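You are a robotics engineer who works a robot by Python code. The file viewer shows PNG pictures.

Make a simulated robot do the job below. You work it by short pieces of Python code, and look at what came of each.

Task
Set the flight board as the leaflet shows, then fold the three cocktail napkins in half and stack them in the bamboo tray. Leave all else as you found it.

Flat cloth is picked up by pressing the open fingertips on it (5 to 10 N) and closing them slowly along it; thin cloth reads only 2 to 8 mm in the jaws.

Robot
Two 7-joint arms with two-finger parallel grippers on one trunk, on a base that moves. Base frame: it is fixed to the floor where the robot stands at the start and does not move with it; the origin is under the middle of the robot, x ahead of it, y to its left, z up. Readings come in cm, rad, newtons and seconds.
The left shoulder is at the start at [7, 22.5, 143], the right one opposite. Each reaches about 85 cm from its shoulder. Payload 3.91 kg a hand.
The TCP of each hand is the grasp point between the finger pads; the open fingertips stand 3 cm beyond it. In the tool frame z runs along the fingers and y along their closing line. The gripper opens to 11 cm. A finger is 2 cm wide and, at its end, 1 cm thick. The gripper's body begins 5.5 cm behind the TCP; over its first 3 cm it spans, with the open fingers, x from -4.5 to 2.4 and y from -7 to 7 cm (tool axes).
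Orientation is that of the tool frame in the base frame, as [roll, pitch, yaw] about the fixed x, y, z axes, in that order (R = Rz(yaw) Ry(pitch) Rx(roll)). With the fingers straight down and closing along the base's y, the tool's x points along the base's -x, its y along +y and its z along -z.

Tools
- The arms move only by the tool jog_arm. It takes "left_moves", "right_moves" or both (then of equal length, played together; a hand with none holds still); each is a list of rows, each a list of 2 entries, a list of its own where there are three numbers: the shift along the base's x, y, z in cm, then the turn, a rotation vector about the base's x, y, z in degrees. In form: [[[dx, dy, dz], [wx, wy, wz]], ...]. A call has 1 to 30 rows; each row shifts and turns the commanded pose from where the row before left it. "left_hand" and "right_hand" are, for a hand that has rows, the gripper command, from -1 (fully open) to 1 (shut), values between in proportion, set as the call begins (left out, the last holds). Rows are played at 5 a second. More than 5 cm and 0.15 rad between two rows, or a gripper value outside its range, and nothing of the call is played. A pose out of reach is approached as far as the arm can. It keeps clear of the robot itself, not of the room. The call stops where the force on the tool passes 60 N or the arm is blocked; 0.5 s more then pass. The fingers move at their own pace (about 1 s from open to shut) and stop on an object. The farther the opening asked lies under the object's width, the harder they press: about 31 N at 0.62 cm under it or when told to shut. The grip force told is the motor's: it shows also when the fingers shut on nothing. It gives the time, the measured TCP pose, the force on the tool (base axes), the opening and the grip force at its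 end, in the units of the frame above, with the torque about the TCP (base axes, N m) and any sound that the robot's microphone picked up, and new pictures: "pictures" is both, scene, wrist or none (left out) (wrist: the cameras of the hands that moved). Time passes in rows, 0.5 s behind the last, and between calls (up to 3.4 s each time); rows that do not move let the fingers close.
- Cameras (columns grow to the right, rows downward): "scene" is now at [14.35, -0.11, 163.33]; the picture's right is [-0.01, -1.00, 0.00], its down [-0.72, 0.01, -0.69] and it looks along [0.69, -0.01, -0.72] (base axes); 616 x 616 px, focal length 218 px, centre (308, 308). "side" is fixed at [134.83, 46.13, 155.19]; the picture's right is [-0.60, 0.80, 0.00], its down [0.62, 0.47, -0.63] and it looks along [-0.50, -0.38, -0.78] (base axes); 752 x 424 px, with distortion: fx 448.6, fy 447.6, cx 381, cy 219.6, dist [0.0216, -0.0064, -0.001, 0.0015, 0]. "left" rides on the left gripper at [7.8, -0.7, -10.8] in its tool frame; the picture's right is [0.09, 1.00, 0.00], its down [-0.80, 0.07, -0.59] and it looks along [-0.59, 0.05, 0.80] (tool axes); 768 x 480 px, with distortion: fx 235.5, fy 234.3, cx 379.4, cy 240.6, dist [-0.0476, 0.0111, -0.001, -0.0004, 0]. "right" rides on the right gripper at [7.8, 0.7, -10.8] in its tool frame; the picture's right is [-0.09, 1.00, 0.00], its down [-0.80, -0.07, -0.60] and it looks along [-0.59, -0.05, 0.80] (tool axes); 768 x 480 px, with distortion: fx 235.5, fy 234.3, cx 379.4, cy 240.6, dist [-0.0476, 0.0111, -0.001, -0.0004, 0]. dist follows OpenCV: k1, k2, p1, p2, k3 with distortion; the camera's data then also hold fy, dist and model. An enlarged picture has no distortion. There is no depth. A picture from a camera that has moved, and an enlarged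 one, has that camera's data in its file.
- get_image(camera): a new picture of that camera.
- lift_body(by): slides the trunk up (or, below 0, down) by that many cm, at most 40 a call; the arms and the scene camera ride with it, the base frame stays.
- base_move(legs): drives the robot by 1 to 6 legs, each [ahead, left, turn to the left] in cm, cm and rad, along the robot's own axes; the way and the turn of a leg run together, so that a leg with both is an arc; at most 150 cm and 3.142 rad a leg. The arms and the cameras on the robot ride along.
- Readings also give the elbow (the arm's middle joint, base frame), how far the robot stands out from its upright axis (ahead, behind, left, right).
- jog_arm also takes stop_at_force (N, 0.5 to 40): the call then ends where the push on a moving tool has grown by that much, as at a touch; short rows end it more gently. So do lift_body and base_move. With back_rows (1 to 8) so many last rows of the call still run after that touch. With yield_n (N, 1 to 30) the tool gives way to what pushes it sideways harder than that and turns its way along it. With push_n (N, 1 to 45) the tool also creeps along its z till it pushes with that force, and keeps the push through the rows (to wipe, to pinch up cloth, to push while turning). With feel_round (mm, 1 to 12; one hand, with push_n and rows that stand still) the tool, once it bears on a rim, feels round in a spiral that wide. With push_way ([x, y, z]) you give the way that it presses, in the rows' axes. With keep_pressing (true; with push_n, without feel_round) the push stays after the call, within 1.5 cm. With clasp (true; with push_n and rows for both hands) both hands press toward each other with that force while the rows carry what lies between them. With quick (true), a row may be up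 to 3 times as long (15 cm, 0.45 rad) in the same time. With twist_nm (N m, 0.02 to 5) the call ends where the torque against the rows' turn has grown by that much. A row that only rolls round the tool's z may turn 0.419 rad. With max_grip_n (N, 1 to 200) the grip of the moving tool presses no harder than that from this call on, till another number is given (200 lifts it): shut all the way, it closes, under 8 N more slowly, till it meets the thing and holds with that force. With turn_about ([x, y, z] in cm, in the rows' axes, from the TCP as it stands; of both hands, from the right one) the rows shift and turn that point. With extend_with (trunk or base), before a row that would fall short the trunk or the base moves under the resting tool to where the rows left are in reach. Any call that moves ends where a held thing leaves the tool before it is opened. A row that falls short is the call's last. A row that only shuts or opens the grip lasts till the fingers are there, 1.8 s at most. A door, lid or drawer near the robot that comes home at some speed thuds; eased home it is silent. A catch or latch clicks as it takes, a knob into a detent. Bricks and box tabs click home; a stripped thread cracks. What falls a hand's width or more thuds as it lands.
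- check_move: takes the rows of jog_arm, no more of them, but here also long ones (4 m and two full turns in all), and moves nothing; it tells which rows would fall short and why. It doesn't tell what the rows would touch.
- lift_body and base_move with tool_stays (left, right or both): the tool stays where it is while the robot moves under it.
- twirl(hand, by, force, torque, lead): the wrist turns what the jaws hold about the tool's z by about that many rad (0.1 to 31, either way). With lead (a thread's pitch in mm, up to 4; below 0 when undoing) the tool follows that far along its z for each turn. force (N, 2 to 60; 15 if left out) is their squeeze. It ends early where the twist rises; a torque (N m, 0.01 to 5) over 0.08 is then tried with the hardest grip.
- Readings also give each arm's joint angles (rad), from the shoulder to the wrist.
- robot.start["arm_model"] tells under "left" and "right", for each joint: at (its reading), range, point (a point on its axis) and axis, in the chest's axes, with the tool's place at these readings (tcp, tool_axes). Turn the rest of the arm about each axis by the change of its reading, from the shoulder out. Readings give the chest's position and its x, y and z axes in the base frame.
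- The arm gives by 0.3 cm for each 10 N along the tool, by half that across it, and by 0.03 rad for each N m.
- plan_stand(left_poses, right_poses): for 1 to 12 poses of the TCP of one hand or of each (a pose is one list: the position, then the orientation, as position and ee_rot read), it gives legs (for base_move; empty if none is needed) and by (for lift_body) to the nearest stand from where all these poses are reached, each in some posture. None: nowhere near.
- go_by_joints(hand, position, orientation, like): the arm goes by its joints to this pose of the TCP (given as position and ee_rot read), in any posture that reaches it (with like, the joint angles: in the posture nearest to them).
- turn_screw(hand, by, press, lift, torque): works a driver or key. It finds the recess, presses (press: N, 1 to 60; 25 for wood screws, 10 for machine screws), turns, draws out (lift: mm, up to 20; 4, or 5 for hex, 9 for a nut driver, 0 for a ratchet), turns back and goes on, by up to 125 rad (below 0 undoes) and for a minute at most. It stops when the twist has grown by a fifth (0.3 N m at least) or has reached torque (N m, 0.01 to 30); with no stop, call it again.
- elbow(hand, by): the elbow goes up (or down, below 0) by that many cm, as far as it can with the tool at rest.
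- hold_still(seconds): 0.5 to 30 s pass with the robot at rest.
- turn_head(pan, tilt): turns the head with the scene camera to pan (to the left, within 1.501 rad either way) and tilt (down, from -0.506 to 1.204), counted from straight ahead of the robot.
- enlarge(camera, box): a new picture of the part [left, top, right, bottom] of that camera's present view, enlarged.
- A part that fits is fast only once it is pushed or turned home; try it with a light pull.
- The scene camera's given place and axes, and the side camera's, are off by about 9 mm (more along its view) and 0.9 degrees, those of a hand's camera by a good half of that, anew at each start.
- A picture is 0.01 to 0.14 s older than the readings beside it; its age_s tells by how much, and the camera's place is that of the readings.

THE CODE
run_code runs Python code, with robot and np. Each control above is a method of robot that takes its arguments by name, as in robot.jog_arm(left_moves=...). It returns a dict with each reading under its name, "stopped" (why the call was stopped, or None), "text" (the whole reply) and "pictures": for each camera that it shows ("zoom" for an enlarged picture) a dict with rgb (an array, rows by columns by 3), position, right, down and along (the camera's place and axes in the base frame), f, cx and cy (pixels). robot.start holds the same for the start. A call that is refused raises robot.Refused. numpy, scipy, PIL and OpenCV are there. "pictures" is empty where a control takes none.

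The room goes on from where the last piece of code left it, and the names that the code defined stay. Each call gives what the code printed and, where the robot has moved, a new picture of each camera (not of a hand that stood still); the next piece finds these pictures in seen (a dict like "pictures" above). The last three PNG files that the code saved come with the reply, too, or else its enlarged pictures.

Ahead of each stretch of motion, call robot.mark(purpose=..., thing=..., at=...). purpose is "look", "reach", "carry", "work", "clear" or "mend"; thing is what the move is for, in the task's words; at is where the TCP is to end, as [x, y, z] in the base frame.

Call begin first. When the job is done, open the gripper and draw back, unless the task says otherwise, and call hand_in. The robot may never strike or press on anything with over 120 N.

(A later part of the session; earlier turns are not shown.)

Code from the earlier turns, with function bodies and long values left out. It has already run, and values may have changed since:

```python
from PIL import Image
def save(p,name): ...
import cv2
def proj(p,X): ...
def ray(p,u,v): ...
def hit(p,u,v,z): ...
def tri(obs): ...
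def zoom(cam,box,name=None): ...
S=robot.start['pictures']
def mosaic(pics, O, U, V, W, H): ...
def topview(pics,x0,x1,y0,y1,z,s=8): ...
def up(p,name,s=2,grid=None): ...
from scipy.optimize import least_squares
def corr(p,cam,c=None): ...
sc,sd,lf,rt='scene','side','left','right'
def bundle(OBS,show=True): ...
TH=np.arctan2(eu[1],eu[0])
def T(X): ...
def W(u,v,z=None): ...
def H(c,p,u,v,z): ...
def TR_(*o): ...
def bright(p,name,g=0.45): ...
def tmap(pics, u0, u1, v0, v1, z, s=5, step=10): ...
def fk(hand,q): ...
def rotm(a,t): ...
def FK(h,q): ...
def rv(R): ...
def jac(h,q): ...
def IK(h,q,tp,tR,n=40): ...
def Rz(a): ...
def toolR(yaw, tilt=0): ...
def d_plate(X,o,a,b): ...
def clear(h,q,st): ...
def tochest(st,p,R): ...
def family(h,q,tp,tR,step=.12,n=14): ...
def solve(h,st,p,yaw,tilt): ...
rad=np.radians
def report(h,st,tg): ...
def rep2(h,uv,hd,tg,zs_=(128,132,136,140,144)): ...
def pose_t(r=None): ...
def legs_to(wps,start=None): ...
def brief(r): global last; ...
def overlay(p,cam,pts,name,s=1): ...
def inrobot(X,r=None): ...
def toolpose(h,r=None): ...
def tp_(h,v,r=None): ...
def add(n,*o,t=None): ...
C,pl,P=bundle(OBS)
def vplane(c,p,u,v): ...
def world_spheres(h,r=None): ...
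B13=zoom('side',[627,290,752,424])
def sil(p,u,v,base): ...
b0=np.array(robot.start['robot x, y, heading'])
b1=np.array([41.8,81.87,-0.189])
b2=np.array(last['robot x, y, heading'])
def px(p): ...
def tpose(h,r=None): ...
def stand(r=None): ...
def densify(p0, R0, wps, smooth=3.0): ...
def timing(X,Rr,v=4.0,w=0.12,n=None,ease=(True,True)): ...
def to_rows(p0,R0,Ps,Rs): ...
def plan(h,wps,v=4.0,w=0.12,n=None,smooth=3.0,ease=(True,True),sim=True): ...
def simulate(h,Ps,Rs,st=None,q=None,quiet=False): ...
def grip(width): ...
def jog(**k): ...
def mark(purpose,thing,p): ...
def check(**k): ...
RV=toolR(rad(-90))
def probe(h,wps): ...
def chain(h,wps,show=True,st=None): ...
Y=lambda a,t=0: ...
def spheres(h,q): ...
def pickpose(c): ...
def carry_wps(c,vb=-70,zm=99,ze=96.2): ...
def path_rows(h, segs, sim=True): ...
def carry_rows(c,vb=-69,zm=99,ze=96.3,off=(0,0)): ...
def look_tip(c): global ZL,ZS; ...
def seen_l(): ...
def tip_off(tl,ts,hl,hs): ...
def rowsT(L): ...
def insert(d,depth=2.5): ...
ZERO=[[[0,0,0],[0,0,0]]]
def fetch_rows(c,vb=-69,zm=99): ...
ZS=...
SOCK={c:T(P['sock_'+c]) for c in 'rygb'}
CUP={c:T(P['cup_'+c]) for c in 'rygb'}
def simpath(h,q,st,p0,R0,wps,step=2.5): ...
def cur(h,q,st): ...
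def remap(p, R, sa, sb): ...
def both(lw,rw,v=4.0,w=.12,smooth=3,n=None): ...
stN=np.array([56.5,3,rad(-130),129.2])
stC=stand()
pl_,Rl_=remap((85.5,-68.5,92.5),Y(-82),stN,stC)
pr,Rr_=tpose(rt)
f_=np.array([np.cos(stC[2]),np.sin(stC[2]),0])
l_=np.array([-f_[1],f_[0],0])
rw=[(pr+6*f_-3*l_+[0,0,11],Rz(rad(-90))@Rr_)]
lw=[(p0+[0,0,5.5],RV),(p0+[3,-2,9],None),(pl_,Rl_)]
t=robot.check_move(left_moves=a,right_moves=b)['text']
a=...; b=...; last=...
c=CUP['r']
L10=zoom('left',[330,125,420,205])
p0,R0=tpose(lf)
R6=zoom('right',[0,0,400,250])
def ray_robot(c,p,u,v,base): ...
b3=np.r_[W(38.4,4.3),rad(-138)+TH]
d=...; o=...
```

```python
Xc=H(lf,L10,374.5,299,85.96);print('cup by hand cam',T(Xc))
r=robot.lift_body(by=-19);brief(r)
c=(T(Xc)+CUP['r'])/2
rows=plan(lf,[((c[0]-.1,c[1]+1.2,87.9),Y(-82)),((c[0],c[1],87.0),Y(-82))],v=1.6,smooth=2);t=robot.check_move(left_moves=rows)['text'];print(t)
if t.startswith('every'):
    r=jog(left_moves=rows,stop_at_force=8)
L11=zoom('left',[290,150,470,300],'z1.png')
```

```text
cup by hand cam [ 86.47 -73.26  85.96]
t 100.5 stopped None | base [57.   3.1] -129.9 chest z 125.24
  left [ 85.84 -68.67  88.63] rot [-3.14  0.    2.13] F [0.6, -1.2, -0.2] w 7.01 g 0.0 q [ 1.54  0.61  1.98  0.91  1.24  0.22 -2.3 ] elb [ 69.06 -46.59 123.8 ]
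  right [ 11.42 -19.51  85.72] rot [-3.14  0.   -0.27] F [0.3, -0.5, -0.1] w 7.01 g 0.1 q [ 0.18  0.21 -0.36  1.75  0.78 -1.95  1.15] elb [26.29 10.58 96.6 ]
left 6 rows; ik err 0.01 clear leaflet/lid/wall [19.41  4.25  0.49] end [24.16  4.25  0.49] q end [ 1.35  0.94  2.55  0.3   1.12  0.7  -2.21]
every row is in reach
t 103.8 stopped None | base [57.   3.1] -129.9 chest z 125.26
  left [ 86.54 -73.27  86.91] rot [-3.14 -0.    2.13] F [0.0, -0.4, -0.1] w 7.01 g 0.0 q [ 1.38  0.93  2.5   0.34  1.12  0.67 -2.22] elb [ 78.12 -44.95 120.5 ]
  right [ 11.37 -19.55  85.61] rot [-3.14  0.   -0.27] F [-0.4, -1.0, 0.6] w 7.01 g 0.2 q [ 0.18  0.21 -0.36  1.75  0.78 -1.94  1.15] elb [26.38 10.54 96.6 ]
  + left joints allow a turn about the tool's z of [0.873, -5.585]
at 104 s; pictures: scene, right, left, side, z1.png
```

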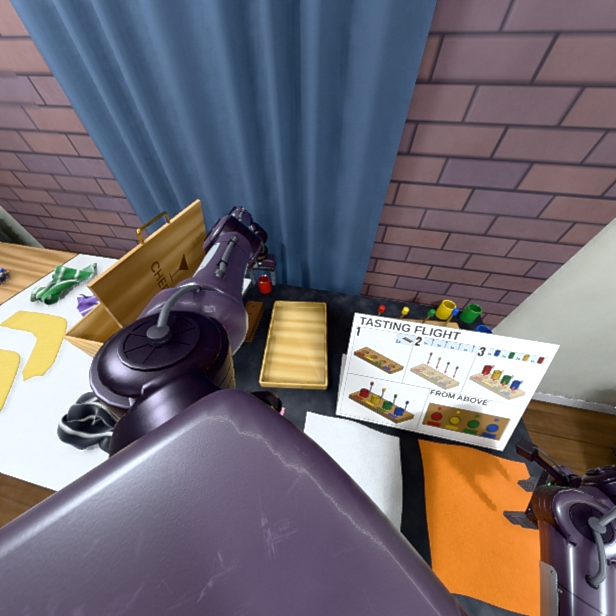

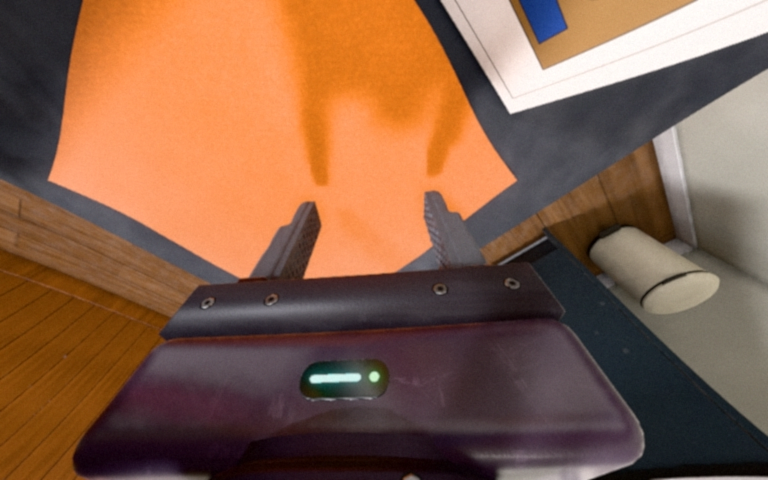

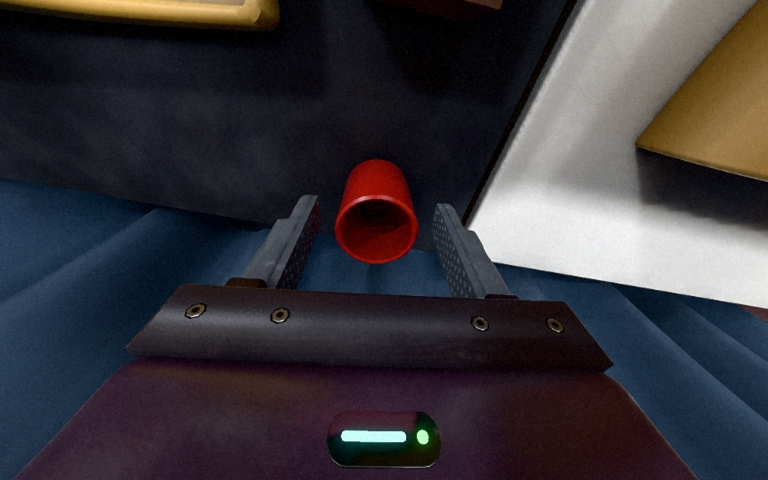

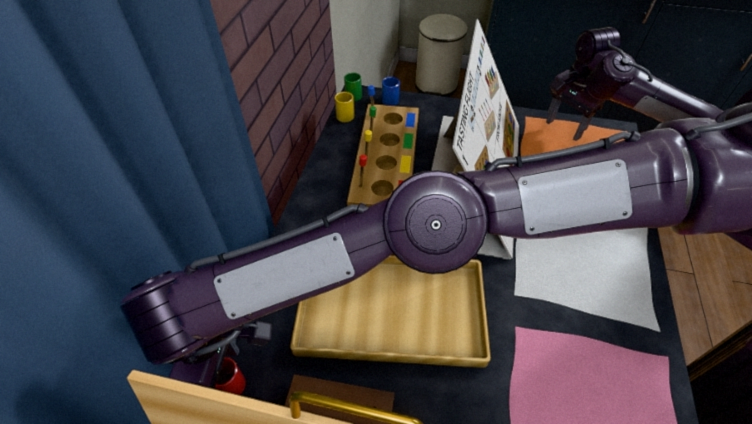

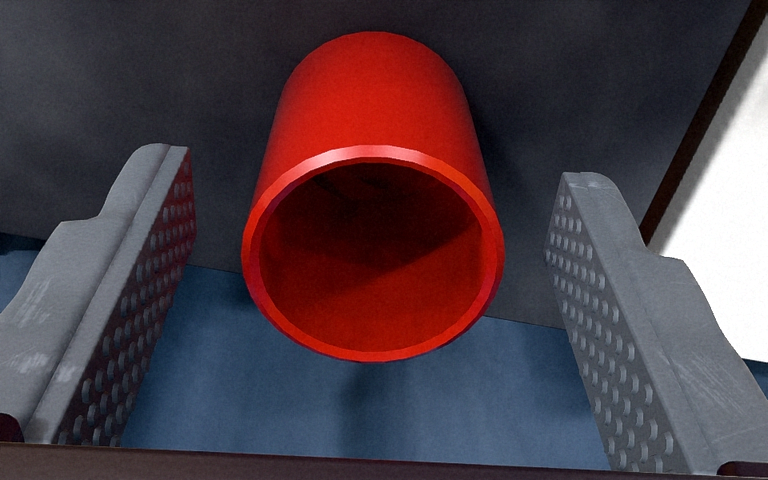

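```python
r=jog(left_moves=ZERO,left_hand=1,max_grip_n=16)
k=SOCK['r'];q0=np.array(last['left_joint angles']);FW=3.2
for z2 in(132,136,140,143):
    st=stand();st[3]=z2;p,R=cur(lf,q0,st)
    q3,e3,w3,_=simpath(lf,q0,st,p,R,[((60,-61,94),Y(-84)),((k[0]+8,k[1],92),Y(-84)),((k[0],k[1],91.2),Y(-84)),((k[0],k[1],87.5),Y(-84))])
    F=family(lf,q3,*tochest(st,(k[0],k[1],87.5),Y(-84)),n=30)
    print(z2,'e %.2f'%e3,w3,q3,'family clr',np.round([clear(lf,f,st)[0] for f in F[::3]],1))
```

```text
t 106.1 stopped None | base [57.   3.1] -129.9 chest z 125.25
  left [ 86.56 -73.3   86.93] rot [-3.14 -0.    2.13] F [0.7, -0.7, 0.0] w 4.48 g 15.3 q [ 1.38  0.93  2.51  0.34  1.12  0.67 -2.22] elb [ 78.26 -44.9  120.5 ]
  right [ 11.39 -19.56  85.61] rot [-3.14  0.   -0.27] F [-0.3, -1.3, 0.7] w 7.01 g 0.0 q [ 0.18  0.21 -0.36  1.75  0.78 -1.94  1.15] elb [26.38 10.54 96.6 ]
  + left_mean force [-0.33, -0.96, 0.04]
  + right_mean force [-0.37, -1.22, 0.73]
  + left joints allow a turn about the tool's z of [0.873, -5.585]
132 e 0.01 [2.38 5.86 1.38] [ 1.47 -0.32  2.13  1.02  1.01  0.21 -1.55] family clr [-4.4 -3.6 -2.1 -0.5  1.   2.6  4.   4.6  4.6  4.6  4.6  4.6  4.6]
136 e 0.00 [2.39 5.48 1.38] [ 1.4  -0.26  2.2   0.9   0.93  0.25 -1.55] family clr [-2.9 -2.  -0.7  0.8  2.4  4.   4.6  4.6  4.6  4.6  4.6  4.6]
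140 e 0.00 [2.42 6.2  1.37] [ 1.3  -0.17  2.27  0.74  0.85  0.31 -1.55] family clr [-1.3 -0.5  0.8  2.3  4.   4.6  4.6  4.6  4.6  4.6  4.6  4.6]
143 e 0.01 [2.37 7.28 1.31] [ 1.21 -0.09  2.33  0.57  0.79  0.39 -1.55] family clr [0.2 1.1 2.4 4.1 4.6 4.6 4.6 4.6 4.6 4.6 4.6 4.6]
at 106 s; pictures: scene, left, side
```

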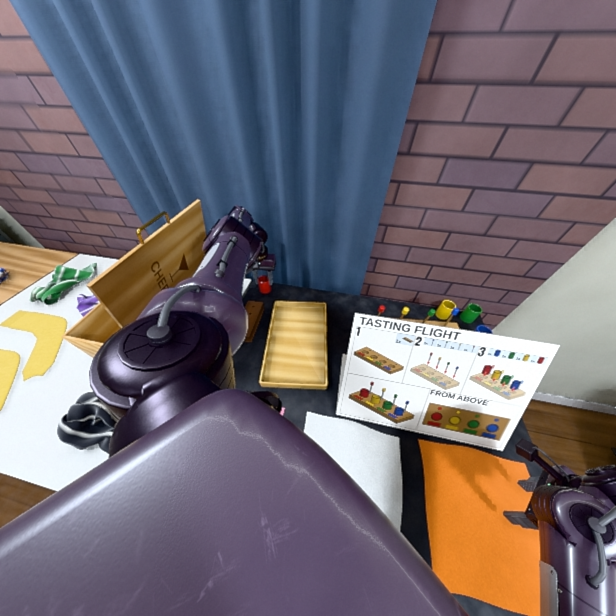

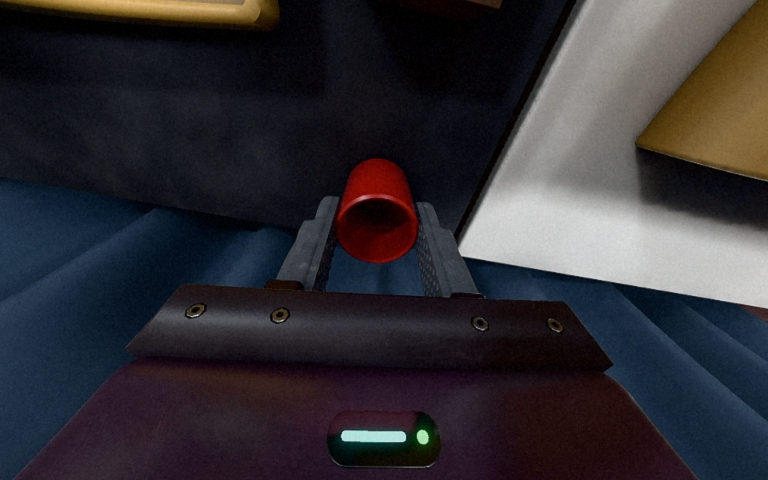

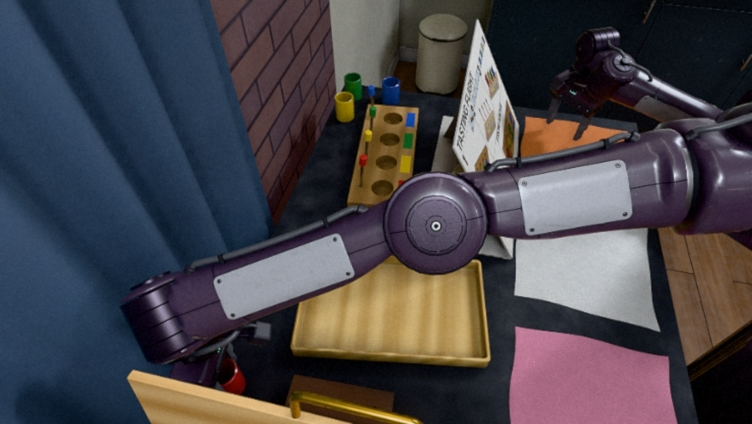

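```python
mark('carry','red cup',(k[0],k[1],87.5))
r=robot.lift_body(by=15);brief(r)
p0,R0=tpose(lf)
rows=plan(lf,[((72,-66,97),None),((56,-60,93),Y(-86)),((k[0]+5,k[1]+.1,91.6),Y(-86)),((k[0],k[1],90.9),Y(-86))],v=3.6,smooth=4);t=robot.check_move(left_moves=rows)['text'];print(t)
def look_cup(h,c):
    global ZL,ZS
    X=P['sock_'+c];u,v=proj(corr(robot.get_image(camera=h)['pictures'][h],h),X)[0];ZL=zoom(h,[int(u-110),int(v-55),int(u+110),int(v+115)])
    u,v=proj(corr(S['side'],sd),X)[0];ZS=zoom('side',[int(u-62),int(v-52),int(u+63),int(v+18)])
    bright(ZL,'z1.png',.7);bright(ZS,'z2.png',.7)
if t.startswith('every'):
    r=jog(left_moves=rows);look_cup(lf,'r');print(clear(lf,np.array(r['left_joint angles']),stand()))
```

```text
t 108.5 stopped None | base [57.   3.1] -129.9 chest z 140.28
  left [ 86.61 -73.31 101.79] rot [-3.14 -0.    2.13] F [-0.4, -0.9, -0.8] w 4.48 g 15.3 q [ 1.38  0.93  2.5   0.34  1.12  0.67 -2.22] elb [ 78.22 -44.99 135.5 ]
  right [ 11.44 -19.57 100.54] rot [-3.14  0.   -0.27] F [-0.2, 0.5, 1.0] w 7.01 g 0.0 q [ 0.17  0.21 -0.36  1.75  0.78 -1.94  1.15] elb [ 26.51  10.59 111.6 ]
left 17 rows; ik err 0.00 clear leaflet/lid/wall [2.55 4.16 0.8 ] end [ 2.85 30.86 14.92] q end [ 1.4  -0.23  2.26  0.89  0.87  0.29 -1.63]
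every row is in reach
t 112.9 stopped None | base [57.   3.1] -129.9 chest z 140.22
  left [ 40.6  -58.36  91.06] rot [-3.14  0.    2.06] F [0.6, 0.0, 0.0] w 4.48 g 15.3 q [ 1.42 -0.25  2.26  0.93  0.87  0.27 -1.65] elb [ 46.63 -35.01 134.5 ]
  right [ 11.34 -19.48 100.58] rot [-3.14 -0.   -0.27] F [-0.5, 0.1, 0.4] w 7.01 g 0.0 q [ 0.17  0.21 -0.36  1.75  0.78 -1.95  1.16] elb [ 26.33  10.67 111.5 ]
  + left joints allow a turn about the tool's z of [6.109, -4.887]
(np.float64(2.5251518319914092), np.float64(31.267441695768678), np.float64(15.08907145645722))
at 113 s; pictures: scene, right, left, side, z1.png, z2.png
```

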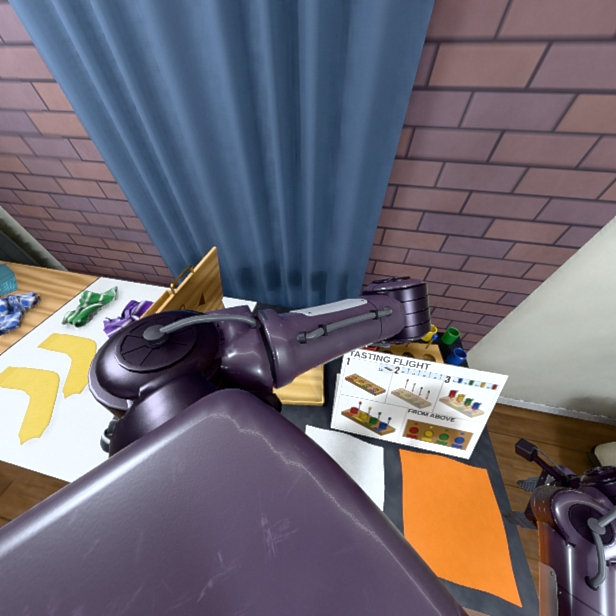

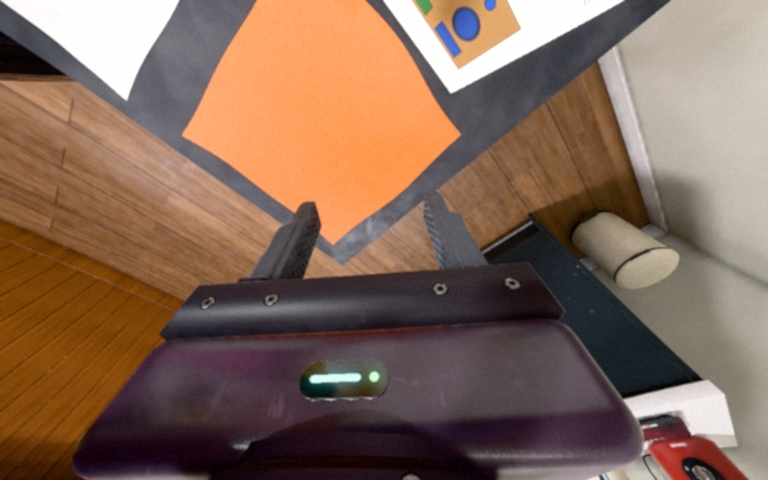

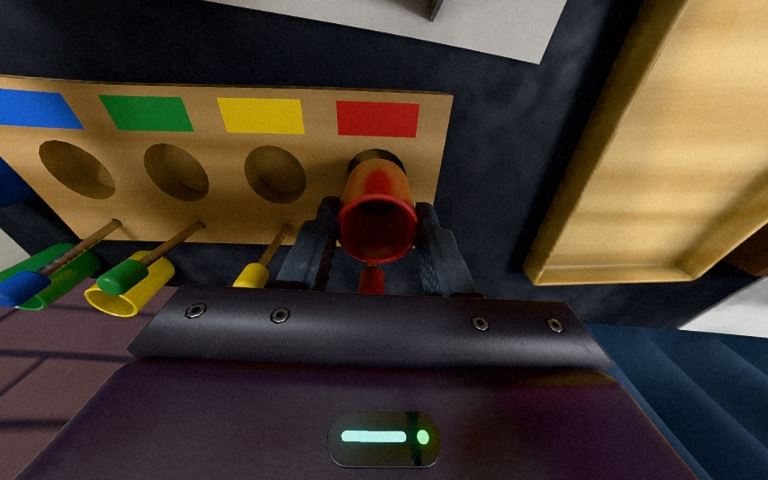

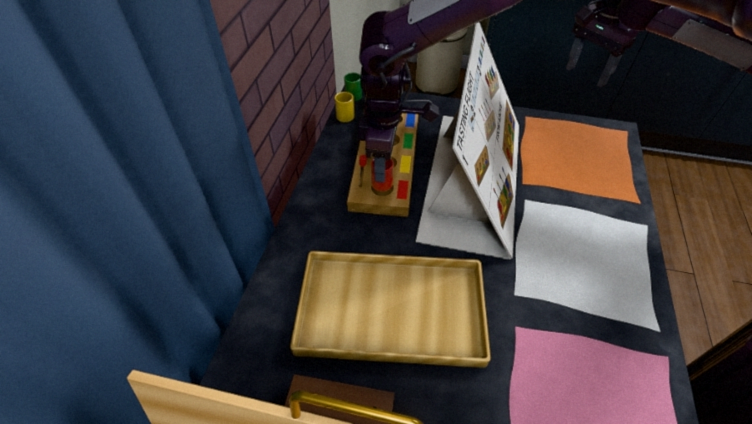

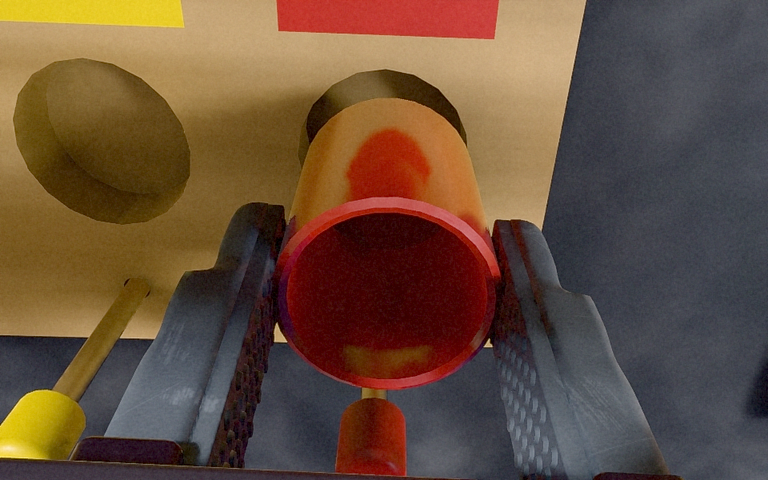

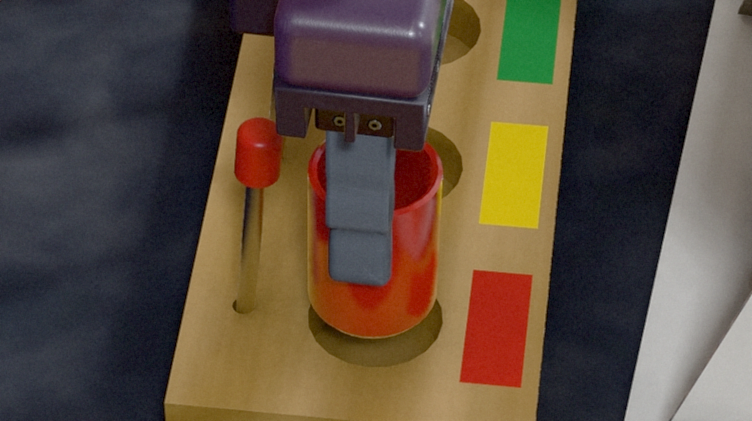

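```python
def circ(c,r,n=72,R=np.eye(3)):
    a=np.linspace(0,2*np.pi,n);return np.array(c)+np.c_[r*np.cos(a),r*np.sin(a),0*a]@R.T
def draw_circles(p,cam,cs,name,s=1.5):
    im=cv2.resize((255*(p['rgb']/255.)**.7).astype(np.uint8),None,fx=s,fy=s,interpolation=cv2.INTER_CUBIC);q=corr(p,cam)
    for X,col in cs:
        for u,v in proj(q,X)*s: cv2.circle(im,(int(round(u)),int(round(v))),1,col,-1)
    Image.fromarray(im).save(name)
def fit_circle(c,p,pts,z,r):
    X=np.array([H(c,p,u,v,z)[:2] for u,v in pts]);s=least_squares(lambda x:np.linalg.norm(X-x,axis=1)-r,X.mean(0)+1e-3)
    return s.x,np.abs(s.fun).max()
def show_cup(h,c,dz):
    t,R=toolpose(h)
    cs=[(circ(P['sock_'+c],2.43),(0,255,0)),(circ(t+R@[0,0,dz],2.28,R=R),(0,255,255)),(circ(t+R@[0,0,dz-6.08],2.28,R=R),(255,255,255))]
    draw_circles(ZL,h,cs,'z1.png');draw_circles(ZS,sd,cs,'z2.png')
show_cup(lf,'r',7.05)
```

```text
at 113 s; pictures: z1.png, z2.png
```

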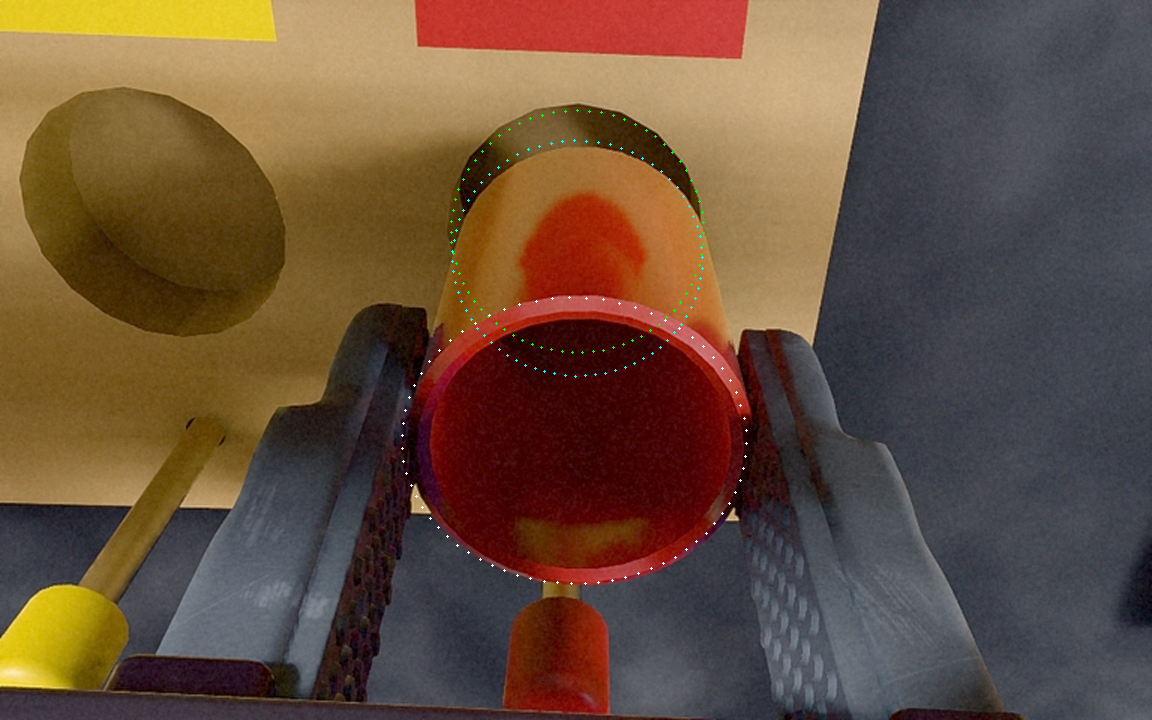

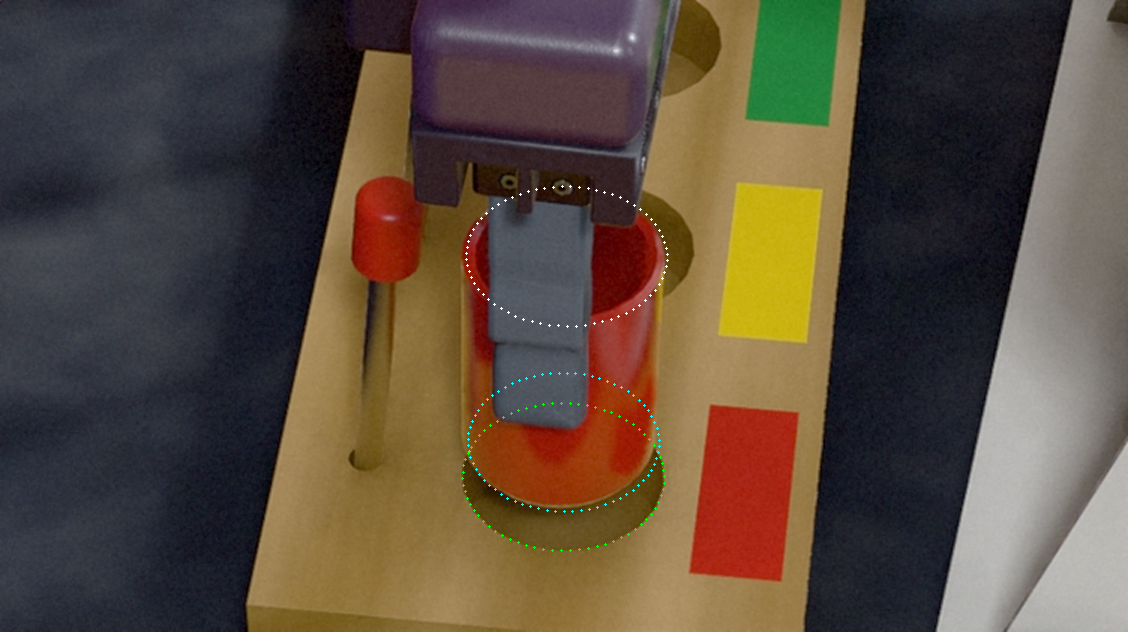

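```python
r=insert(np.array([-.05,.13,-1.2]),2.45);look_cup(lf,'r')
```

```text
t 115.4 stopped stopped in row 9 (left hand): the force on the tool changed by as much as was asked; the commanded pose now lies on the row's line, as far along as the tool got | base [57.   3.1] -129.9 chest z 140.16
  left [ 40.52 -58.22  87.72] rot [ 3.14 -0.    2.06] F [-1.5, 0.0, -0.2] w 4.45 g 15.2 q [ 1.32 -0.2   2.23  0.79  0.86  0.27 -1.58] elb [ 48.04 -35.53 131.51]
  right [ 11.31 -19.54 100.57] rot [-3.14 -0.   -0.27] F [0.1, 0.3, -0.2] w 7.01 g 0.0 q [ 0.17  0.21 -0.36  1.75  0.78 -1.95  1.16] elb [ 26.33  10.67 111.5 ]
  + left joints allow a turn about the tool's z of [6.109, -4.712]
  + stopped in row 9 (left hand) the force on the tool changed by as much as was asked; the commanded pose now lies on the row's line, as far along as the tool got
at 115 s; pictures: scene, left, side, z1.png, z2.png
```

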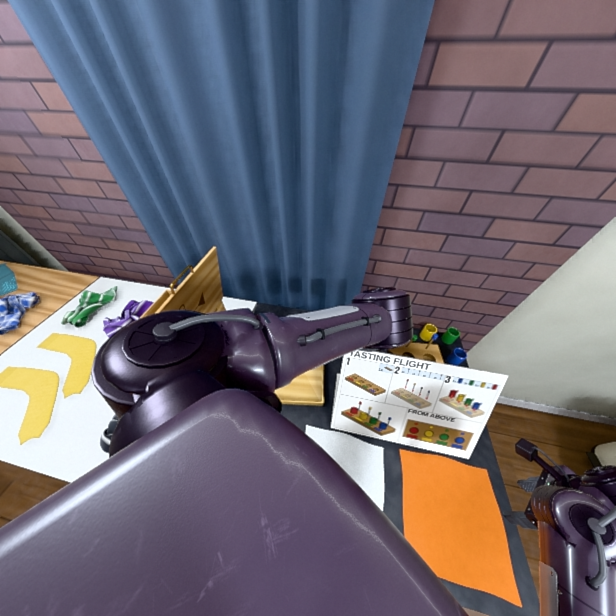

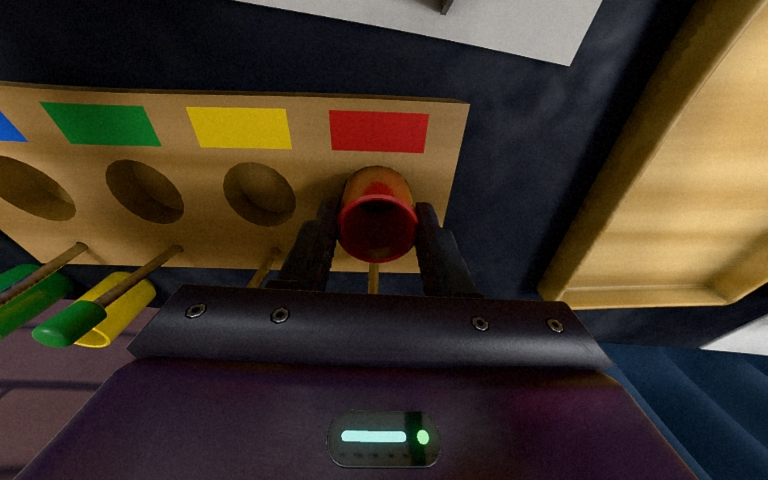

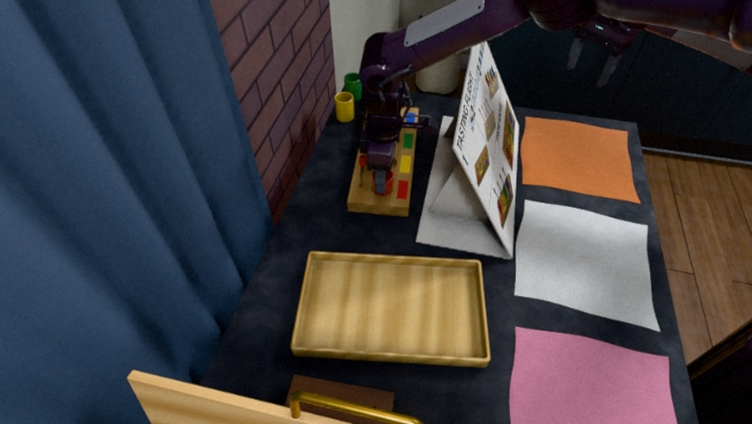

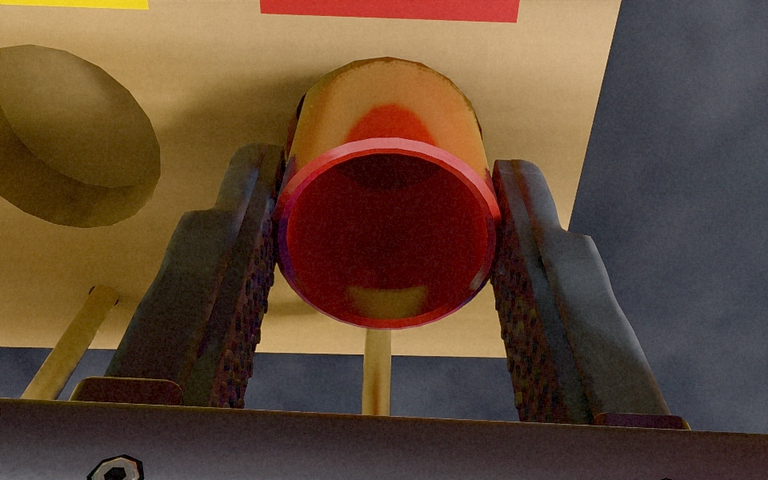

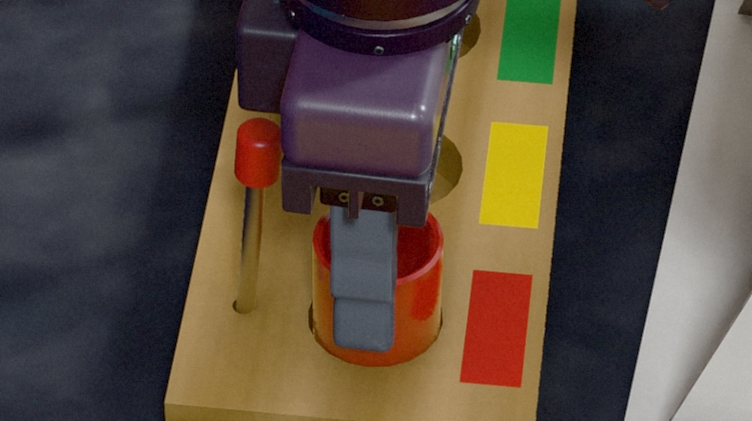

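```python
def rob(st,a,l,z): return np.r_[np.array(st[:2])+Rz(st[2])[:2,:2]@[a,l],z]
LEGS=[(2.6,6.9,-6.6,-2.2),(88,92.3,-6.6,-2.2),(2.6,6.9,-76.2,-71.8),(96,101,-6,-1)]
def simdrive(wps,ql,qr,z,start=None):
    p=pose_t() if start is None else np.array(start,float);L=legs_to(wps,p);w=dict(leaf=99,lid=99,wall=99,leg=99,col=99,cupboard=99)
    for a,l,th in L:
        for i in range(25):
            p=p+np.r_[Rz(p[2]+th/50)[:2,:2]@[a/25,l/25],th/25];st=np.r_[p,z]
            for h,q in((lf,ql),(rt,qr)):
                c=clear(h,q,st);w['leaf']=min(w['leaf'],c[0]);w['lid']=min(w['lid'],c[1]);w['wall']=min(w['wall'],c[2])
            for u0,u1,v0,v1 in LEGS: w['leg']=min(w['leg'],np.hypot(max(u0-p[0],0,p[0]-u1),max(v0-p[1],0,p[1]-v1))-29)
            for x,y in[(-5.4,8),(-5.4,-8),(-17,8),(-17,-8)]:
                c=rob(st,x,y,0);w['col']=min(w['col'],np.hypot(max(0-c[0],0),max(c[1]-0,0)))
            w['cupboard']=min(w['cupboard'],p[0]-29+90)
    print({k:round(float(v),1) for k,v in w.items()});return L
st=stand();p0,R0=tpose(lf);pr,Rr_=tpose(rt)
lw=[(p0+[0,0,4],R0),(p0+[5,0,5],None),((58,-57,94),None),((66,-52,95),Y(-84))]
rw=[(rob(st,33.2,-21.75,94.5),Rr_)]
a,b=both(lw,rw,smooth=2.5);t=robot.check_move(left_moves=a,right_moves=b)['text'];print(t)
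ql,_,_,_=simpath(lf,np.array(last['left_joint angles']),st,p0,R0,lw);qr,_,_,_=simpath(rt,np.array(last['right_joint angles']),st,pr,Rr_,rw)
print(FK(lf,ql)[2][3])
WP=[(54,35,-125),(-8,37,-55),(-35,15,-5),(-35,-36,0),(-27,-42,0)]
L=simdrive(WP,ql,qr,140.2);print(L)
```

```text
left 11 rows; ik err 0.00 clear leaflet/lid/wall [ 1.22 26.11 14.9 ] end [ 9.11 26.11 19.89] q end [ 1.42 -0.24  2.05  1.72  1.08 -0.22 -2.23]
right 11 rows; ik err 0.01 clear leaflet/lid/wall [15.08 70.16 61.2 ] end [21.26 70.16 71.62] q end [-0.28  0.24 -0.33  2.01  0.9  -1.74  1.05]
every row is in reach
[35.77 17.24 -5.21]
{'leaf': 3.7, 'lid': 24.0, 'wall': 12.3, 'leg': 2.8, 'col': 3.4, 'cupboard': 25.4}
[[-23.51, -21.79, 0.0863], [-2.13, -66.03, 1.2217], [-12.78, -33.61, 0.8727], [2.23, -50.97, 0.0873], [8.0, -6.0, 0.0]]
at 115 s; pictures: scene, side
```

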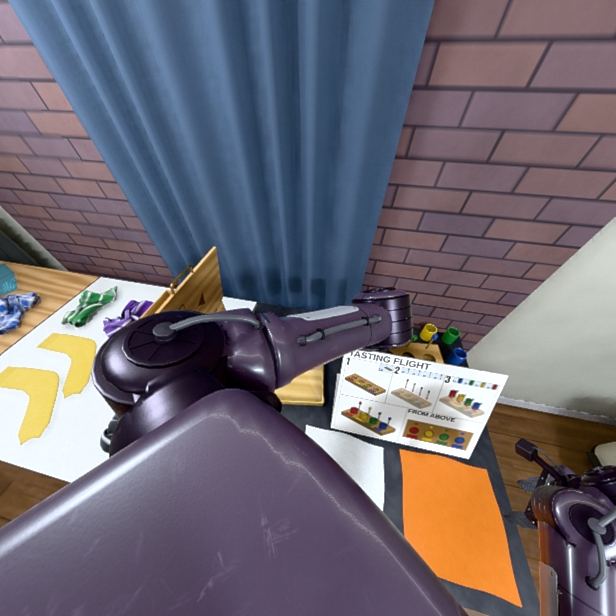

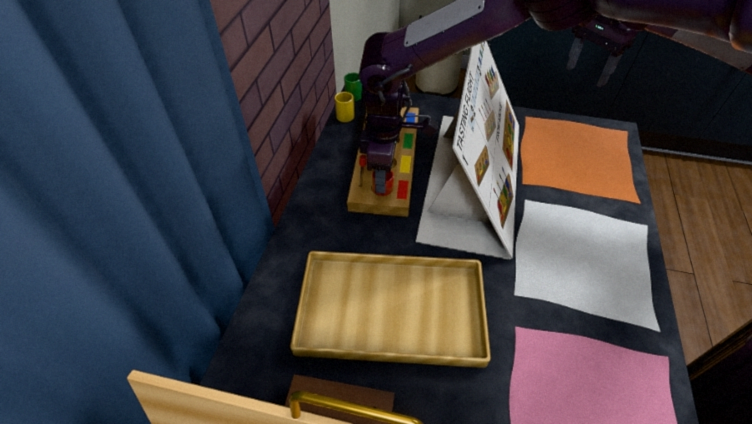

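```python
lw=[(p0+[0,0,3.9],R0),((46,-59,92),None),((60,-59,93),None),((68,-52,95),Y(-84))]
a,b=both(lw,rw,smooth=2.0,v=3.5);t=robot.check_move(left_moves=a,right_moves=b)['text'];print(t)
if t.startswith('every'):
    mark('clear','red cup',(68,-52,95))
    r=robot.jog_arm(left_moves=ZERO,left_hand=grip(7));last=r;print(r['left_width'])
    a,b=both(lw,rw,smooth=2.0,v=3.5)
    r=jog(left_moves=a,right_moves=b)
    WP=[(56,37,-125),(-8,40,-55),(-37,17,-5),(-36,-36,0),(-27,-42,0)]
    L=simdrive(WP,np.array(r['left_joint angles']),np.array(r['right_joint angles']),140.2)
    ZS=zoom('side',[300,70,450,220],'z1.png')
```

```text
left 13 rows; ik err 0.00 clear leaflet/lid/wall [ 2.69 24.14 13.95] end [10.73 24.14 19.75] q end [ 1.4  -0.19  2.04  1.72  1.1  -0.23 -2.28]
right 13 rows; ik err 0.00 clear leaflet/lid/wall [15.04 70.16 61.13] end [21.26 70.16 71.62] q end [-0.28  0.24 -0.33  2.01  0.9  -1.74  1.05]
every row is in reach
6.94
left 13 rows; ik err 0.00 clear leaflet/lid/wall [ 2.69 24.14 13.96] end [10.73 24.14 19.75] q end [ 1.4  -0.19  2.04  1.72  1.1  -0.23 -2.28]
right 13 rows; ik err 0.00 clear leaflet/lid/wall [15.1  70.16 61.19] end [21.26 70.16 71.62] q end [-0.28  0.24 -0.33  2.01  0.9  -1.74  1.06]
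t 119.8 stopped None | base [57.   3.1] -129.9 chest z 140.19
  left [ 68.05 -51.94  95.06] rot [-3.14 -0.    2.1 ] F [-0.8, -2.2, 0.4] w 6.94 g 0.1 q [ 1.4  -0.2   2.03  1.73  1.11 -0.24 -2.29] elb [ 47.81 -36.3  134.4 ]
  right [18.54 -8.76 94.47] rot [-3.14 -0.   -0.27] F [-1.5, -0.1, 0.2] w 7.01 g 0.0 q [-0.28  0.24 -0.33  2.02  0.89 -1.73  1.06] elb [ 34.38  21.31 111.5 ]
  + left joints allow a turn about the tool's z of [0.873, -5.585]
  + right joints allow a turn about the tool's z of [2.094, -1.047]
{'leaf': 5.0, 'lid': 20.6, 'wall': 12.3, 'leg': 2.7, 'col': 3.5, 'cupboard': 23.8}
at 120 s; pictures: scene, right, left, side, z1.png
```

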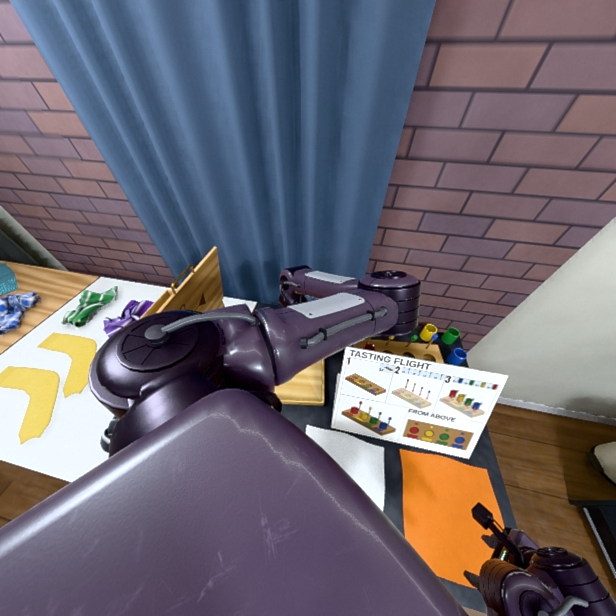

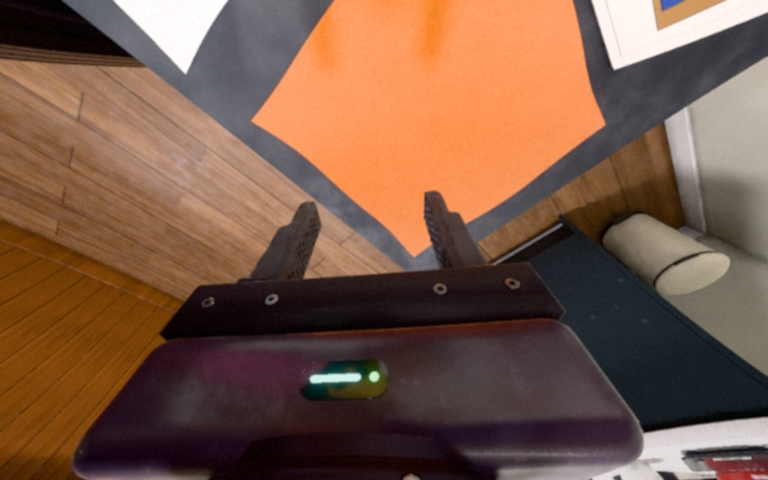

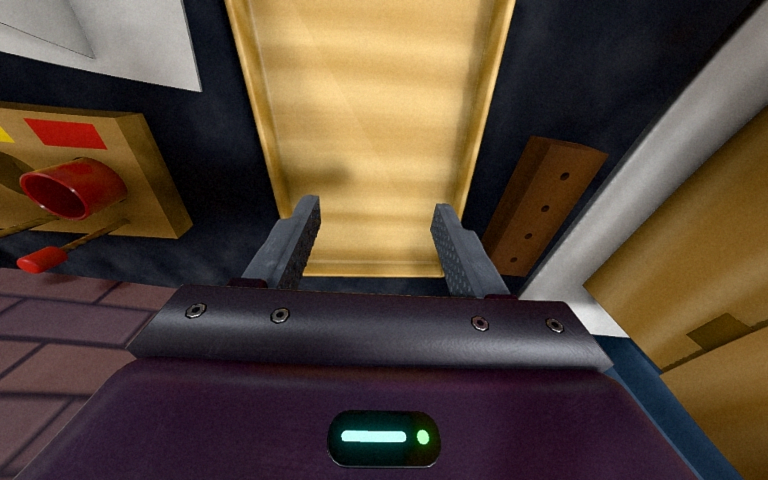

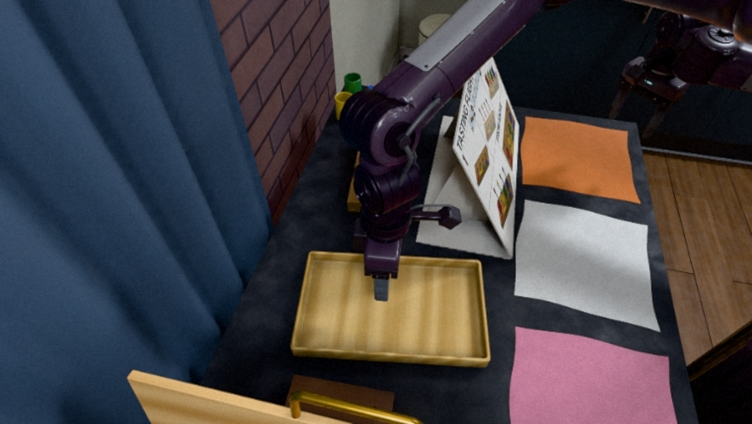

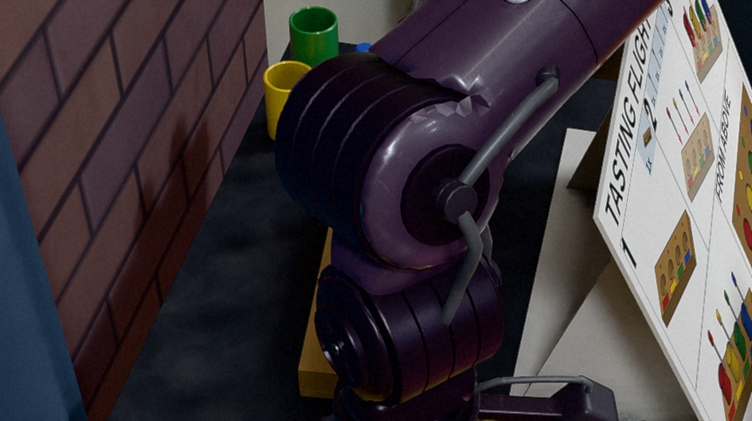

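```python
TRAYPIC=robot.get_image(camera='left')['pictures']['left']
mark('reach','blue cup',(CUP['b'][0],CUP['b'][1],87))
r=robot.base_move(legs=L);brief(r)
r=robot.turn_head(pan=-0.25,tilt=0.95);last=r
R7=zoom('right',[200,60,560,290]);draw_circles(R7,rt,[(circ(P['cup_'+c],2.28),(255,255,255)) for c in 'bgy']+[(circ(P['sock_'+c],2.43),(0,255,0)) for c in 'bgy'],'z1.png')
```

```text
t 132.0 stopped None | base [-26.3 -42. ] 0.2 chest z 140.19
  left [ 8.86  1.75 95.05] rot [-3.14 -0.   -1.92] F [0.3, 1.7, -0.8] w 6.94 g 0.0 q [ 1.4  -0.2   2.03  1.73  1.11 -0.24 -2.29] elb [  9.85 -23.69 134.4 ]
  right [  7.76 -63.86  94.45] rot [-3.14 -0.    2.  ] F [0.4, -0.2, 0.0] w 7.01 g 0.0 q [-0.28  0.24 -0.33  2.02  0.89 -1.73  1.06] elb [-25.45 -71.22 111.5 ]
  + cut short leg 2
at 134 s; pictures: scene, right, left, side, z1.png
```

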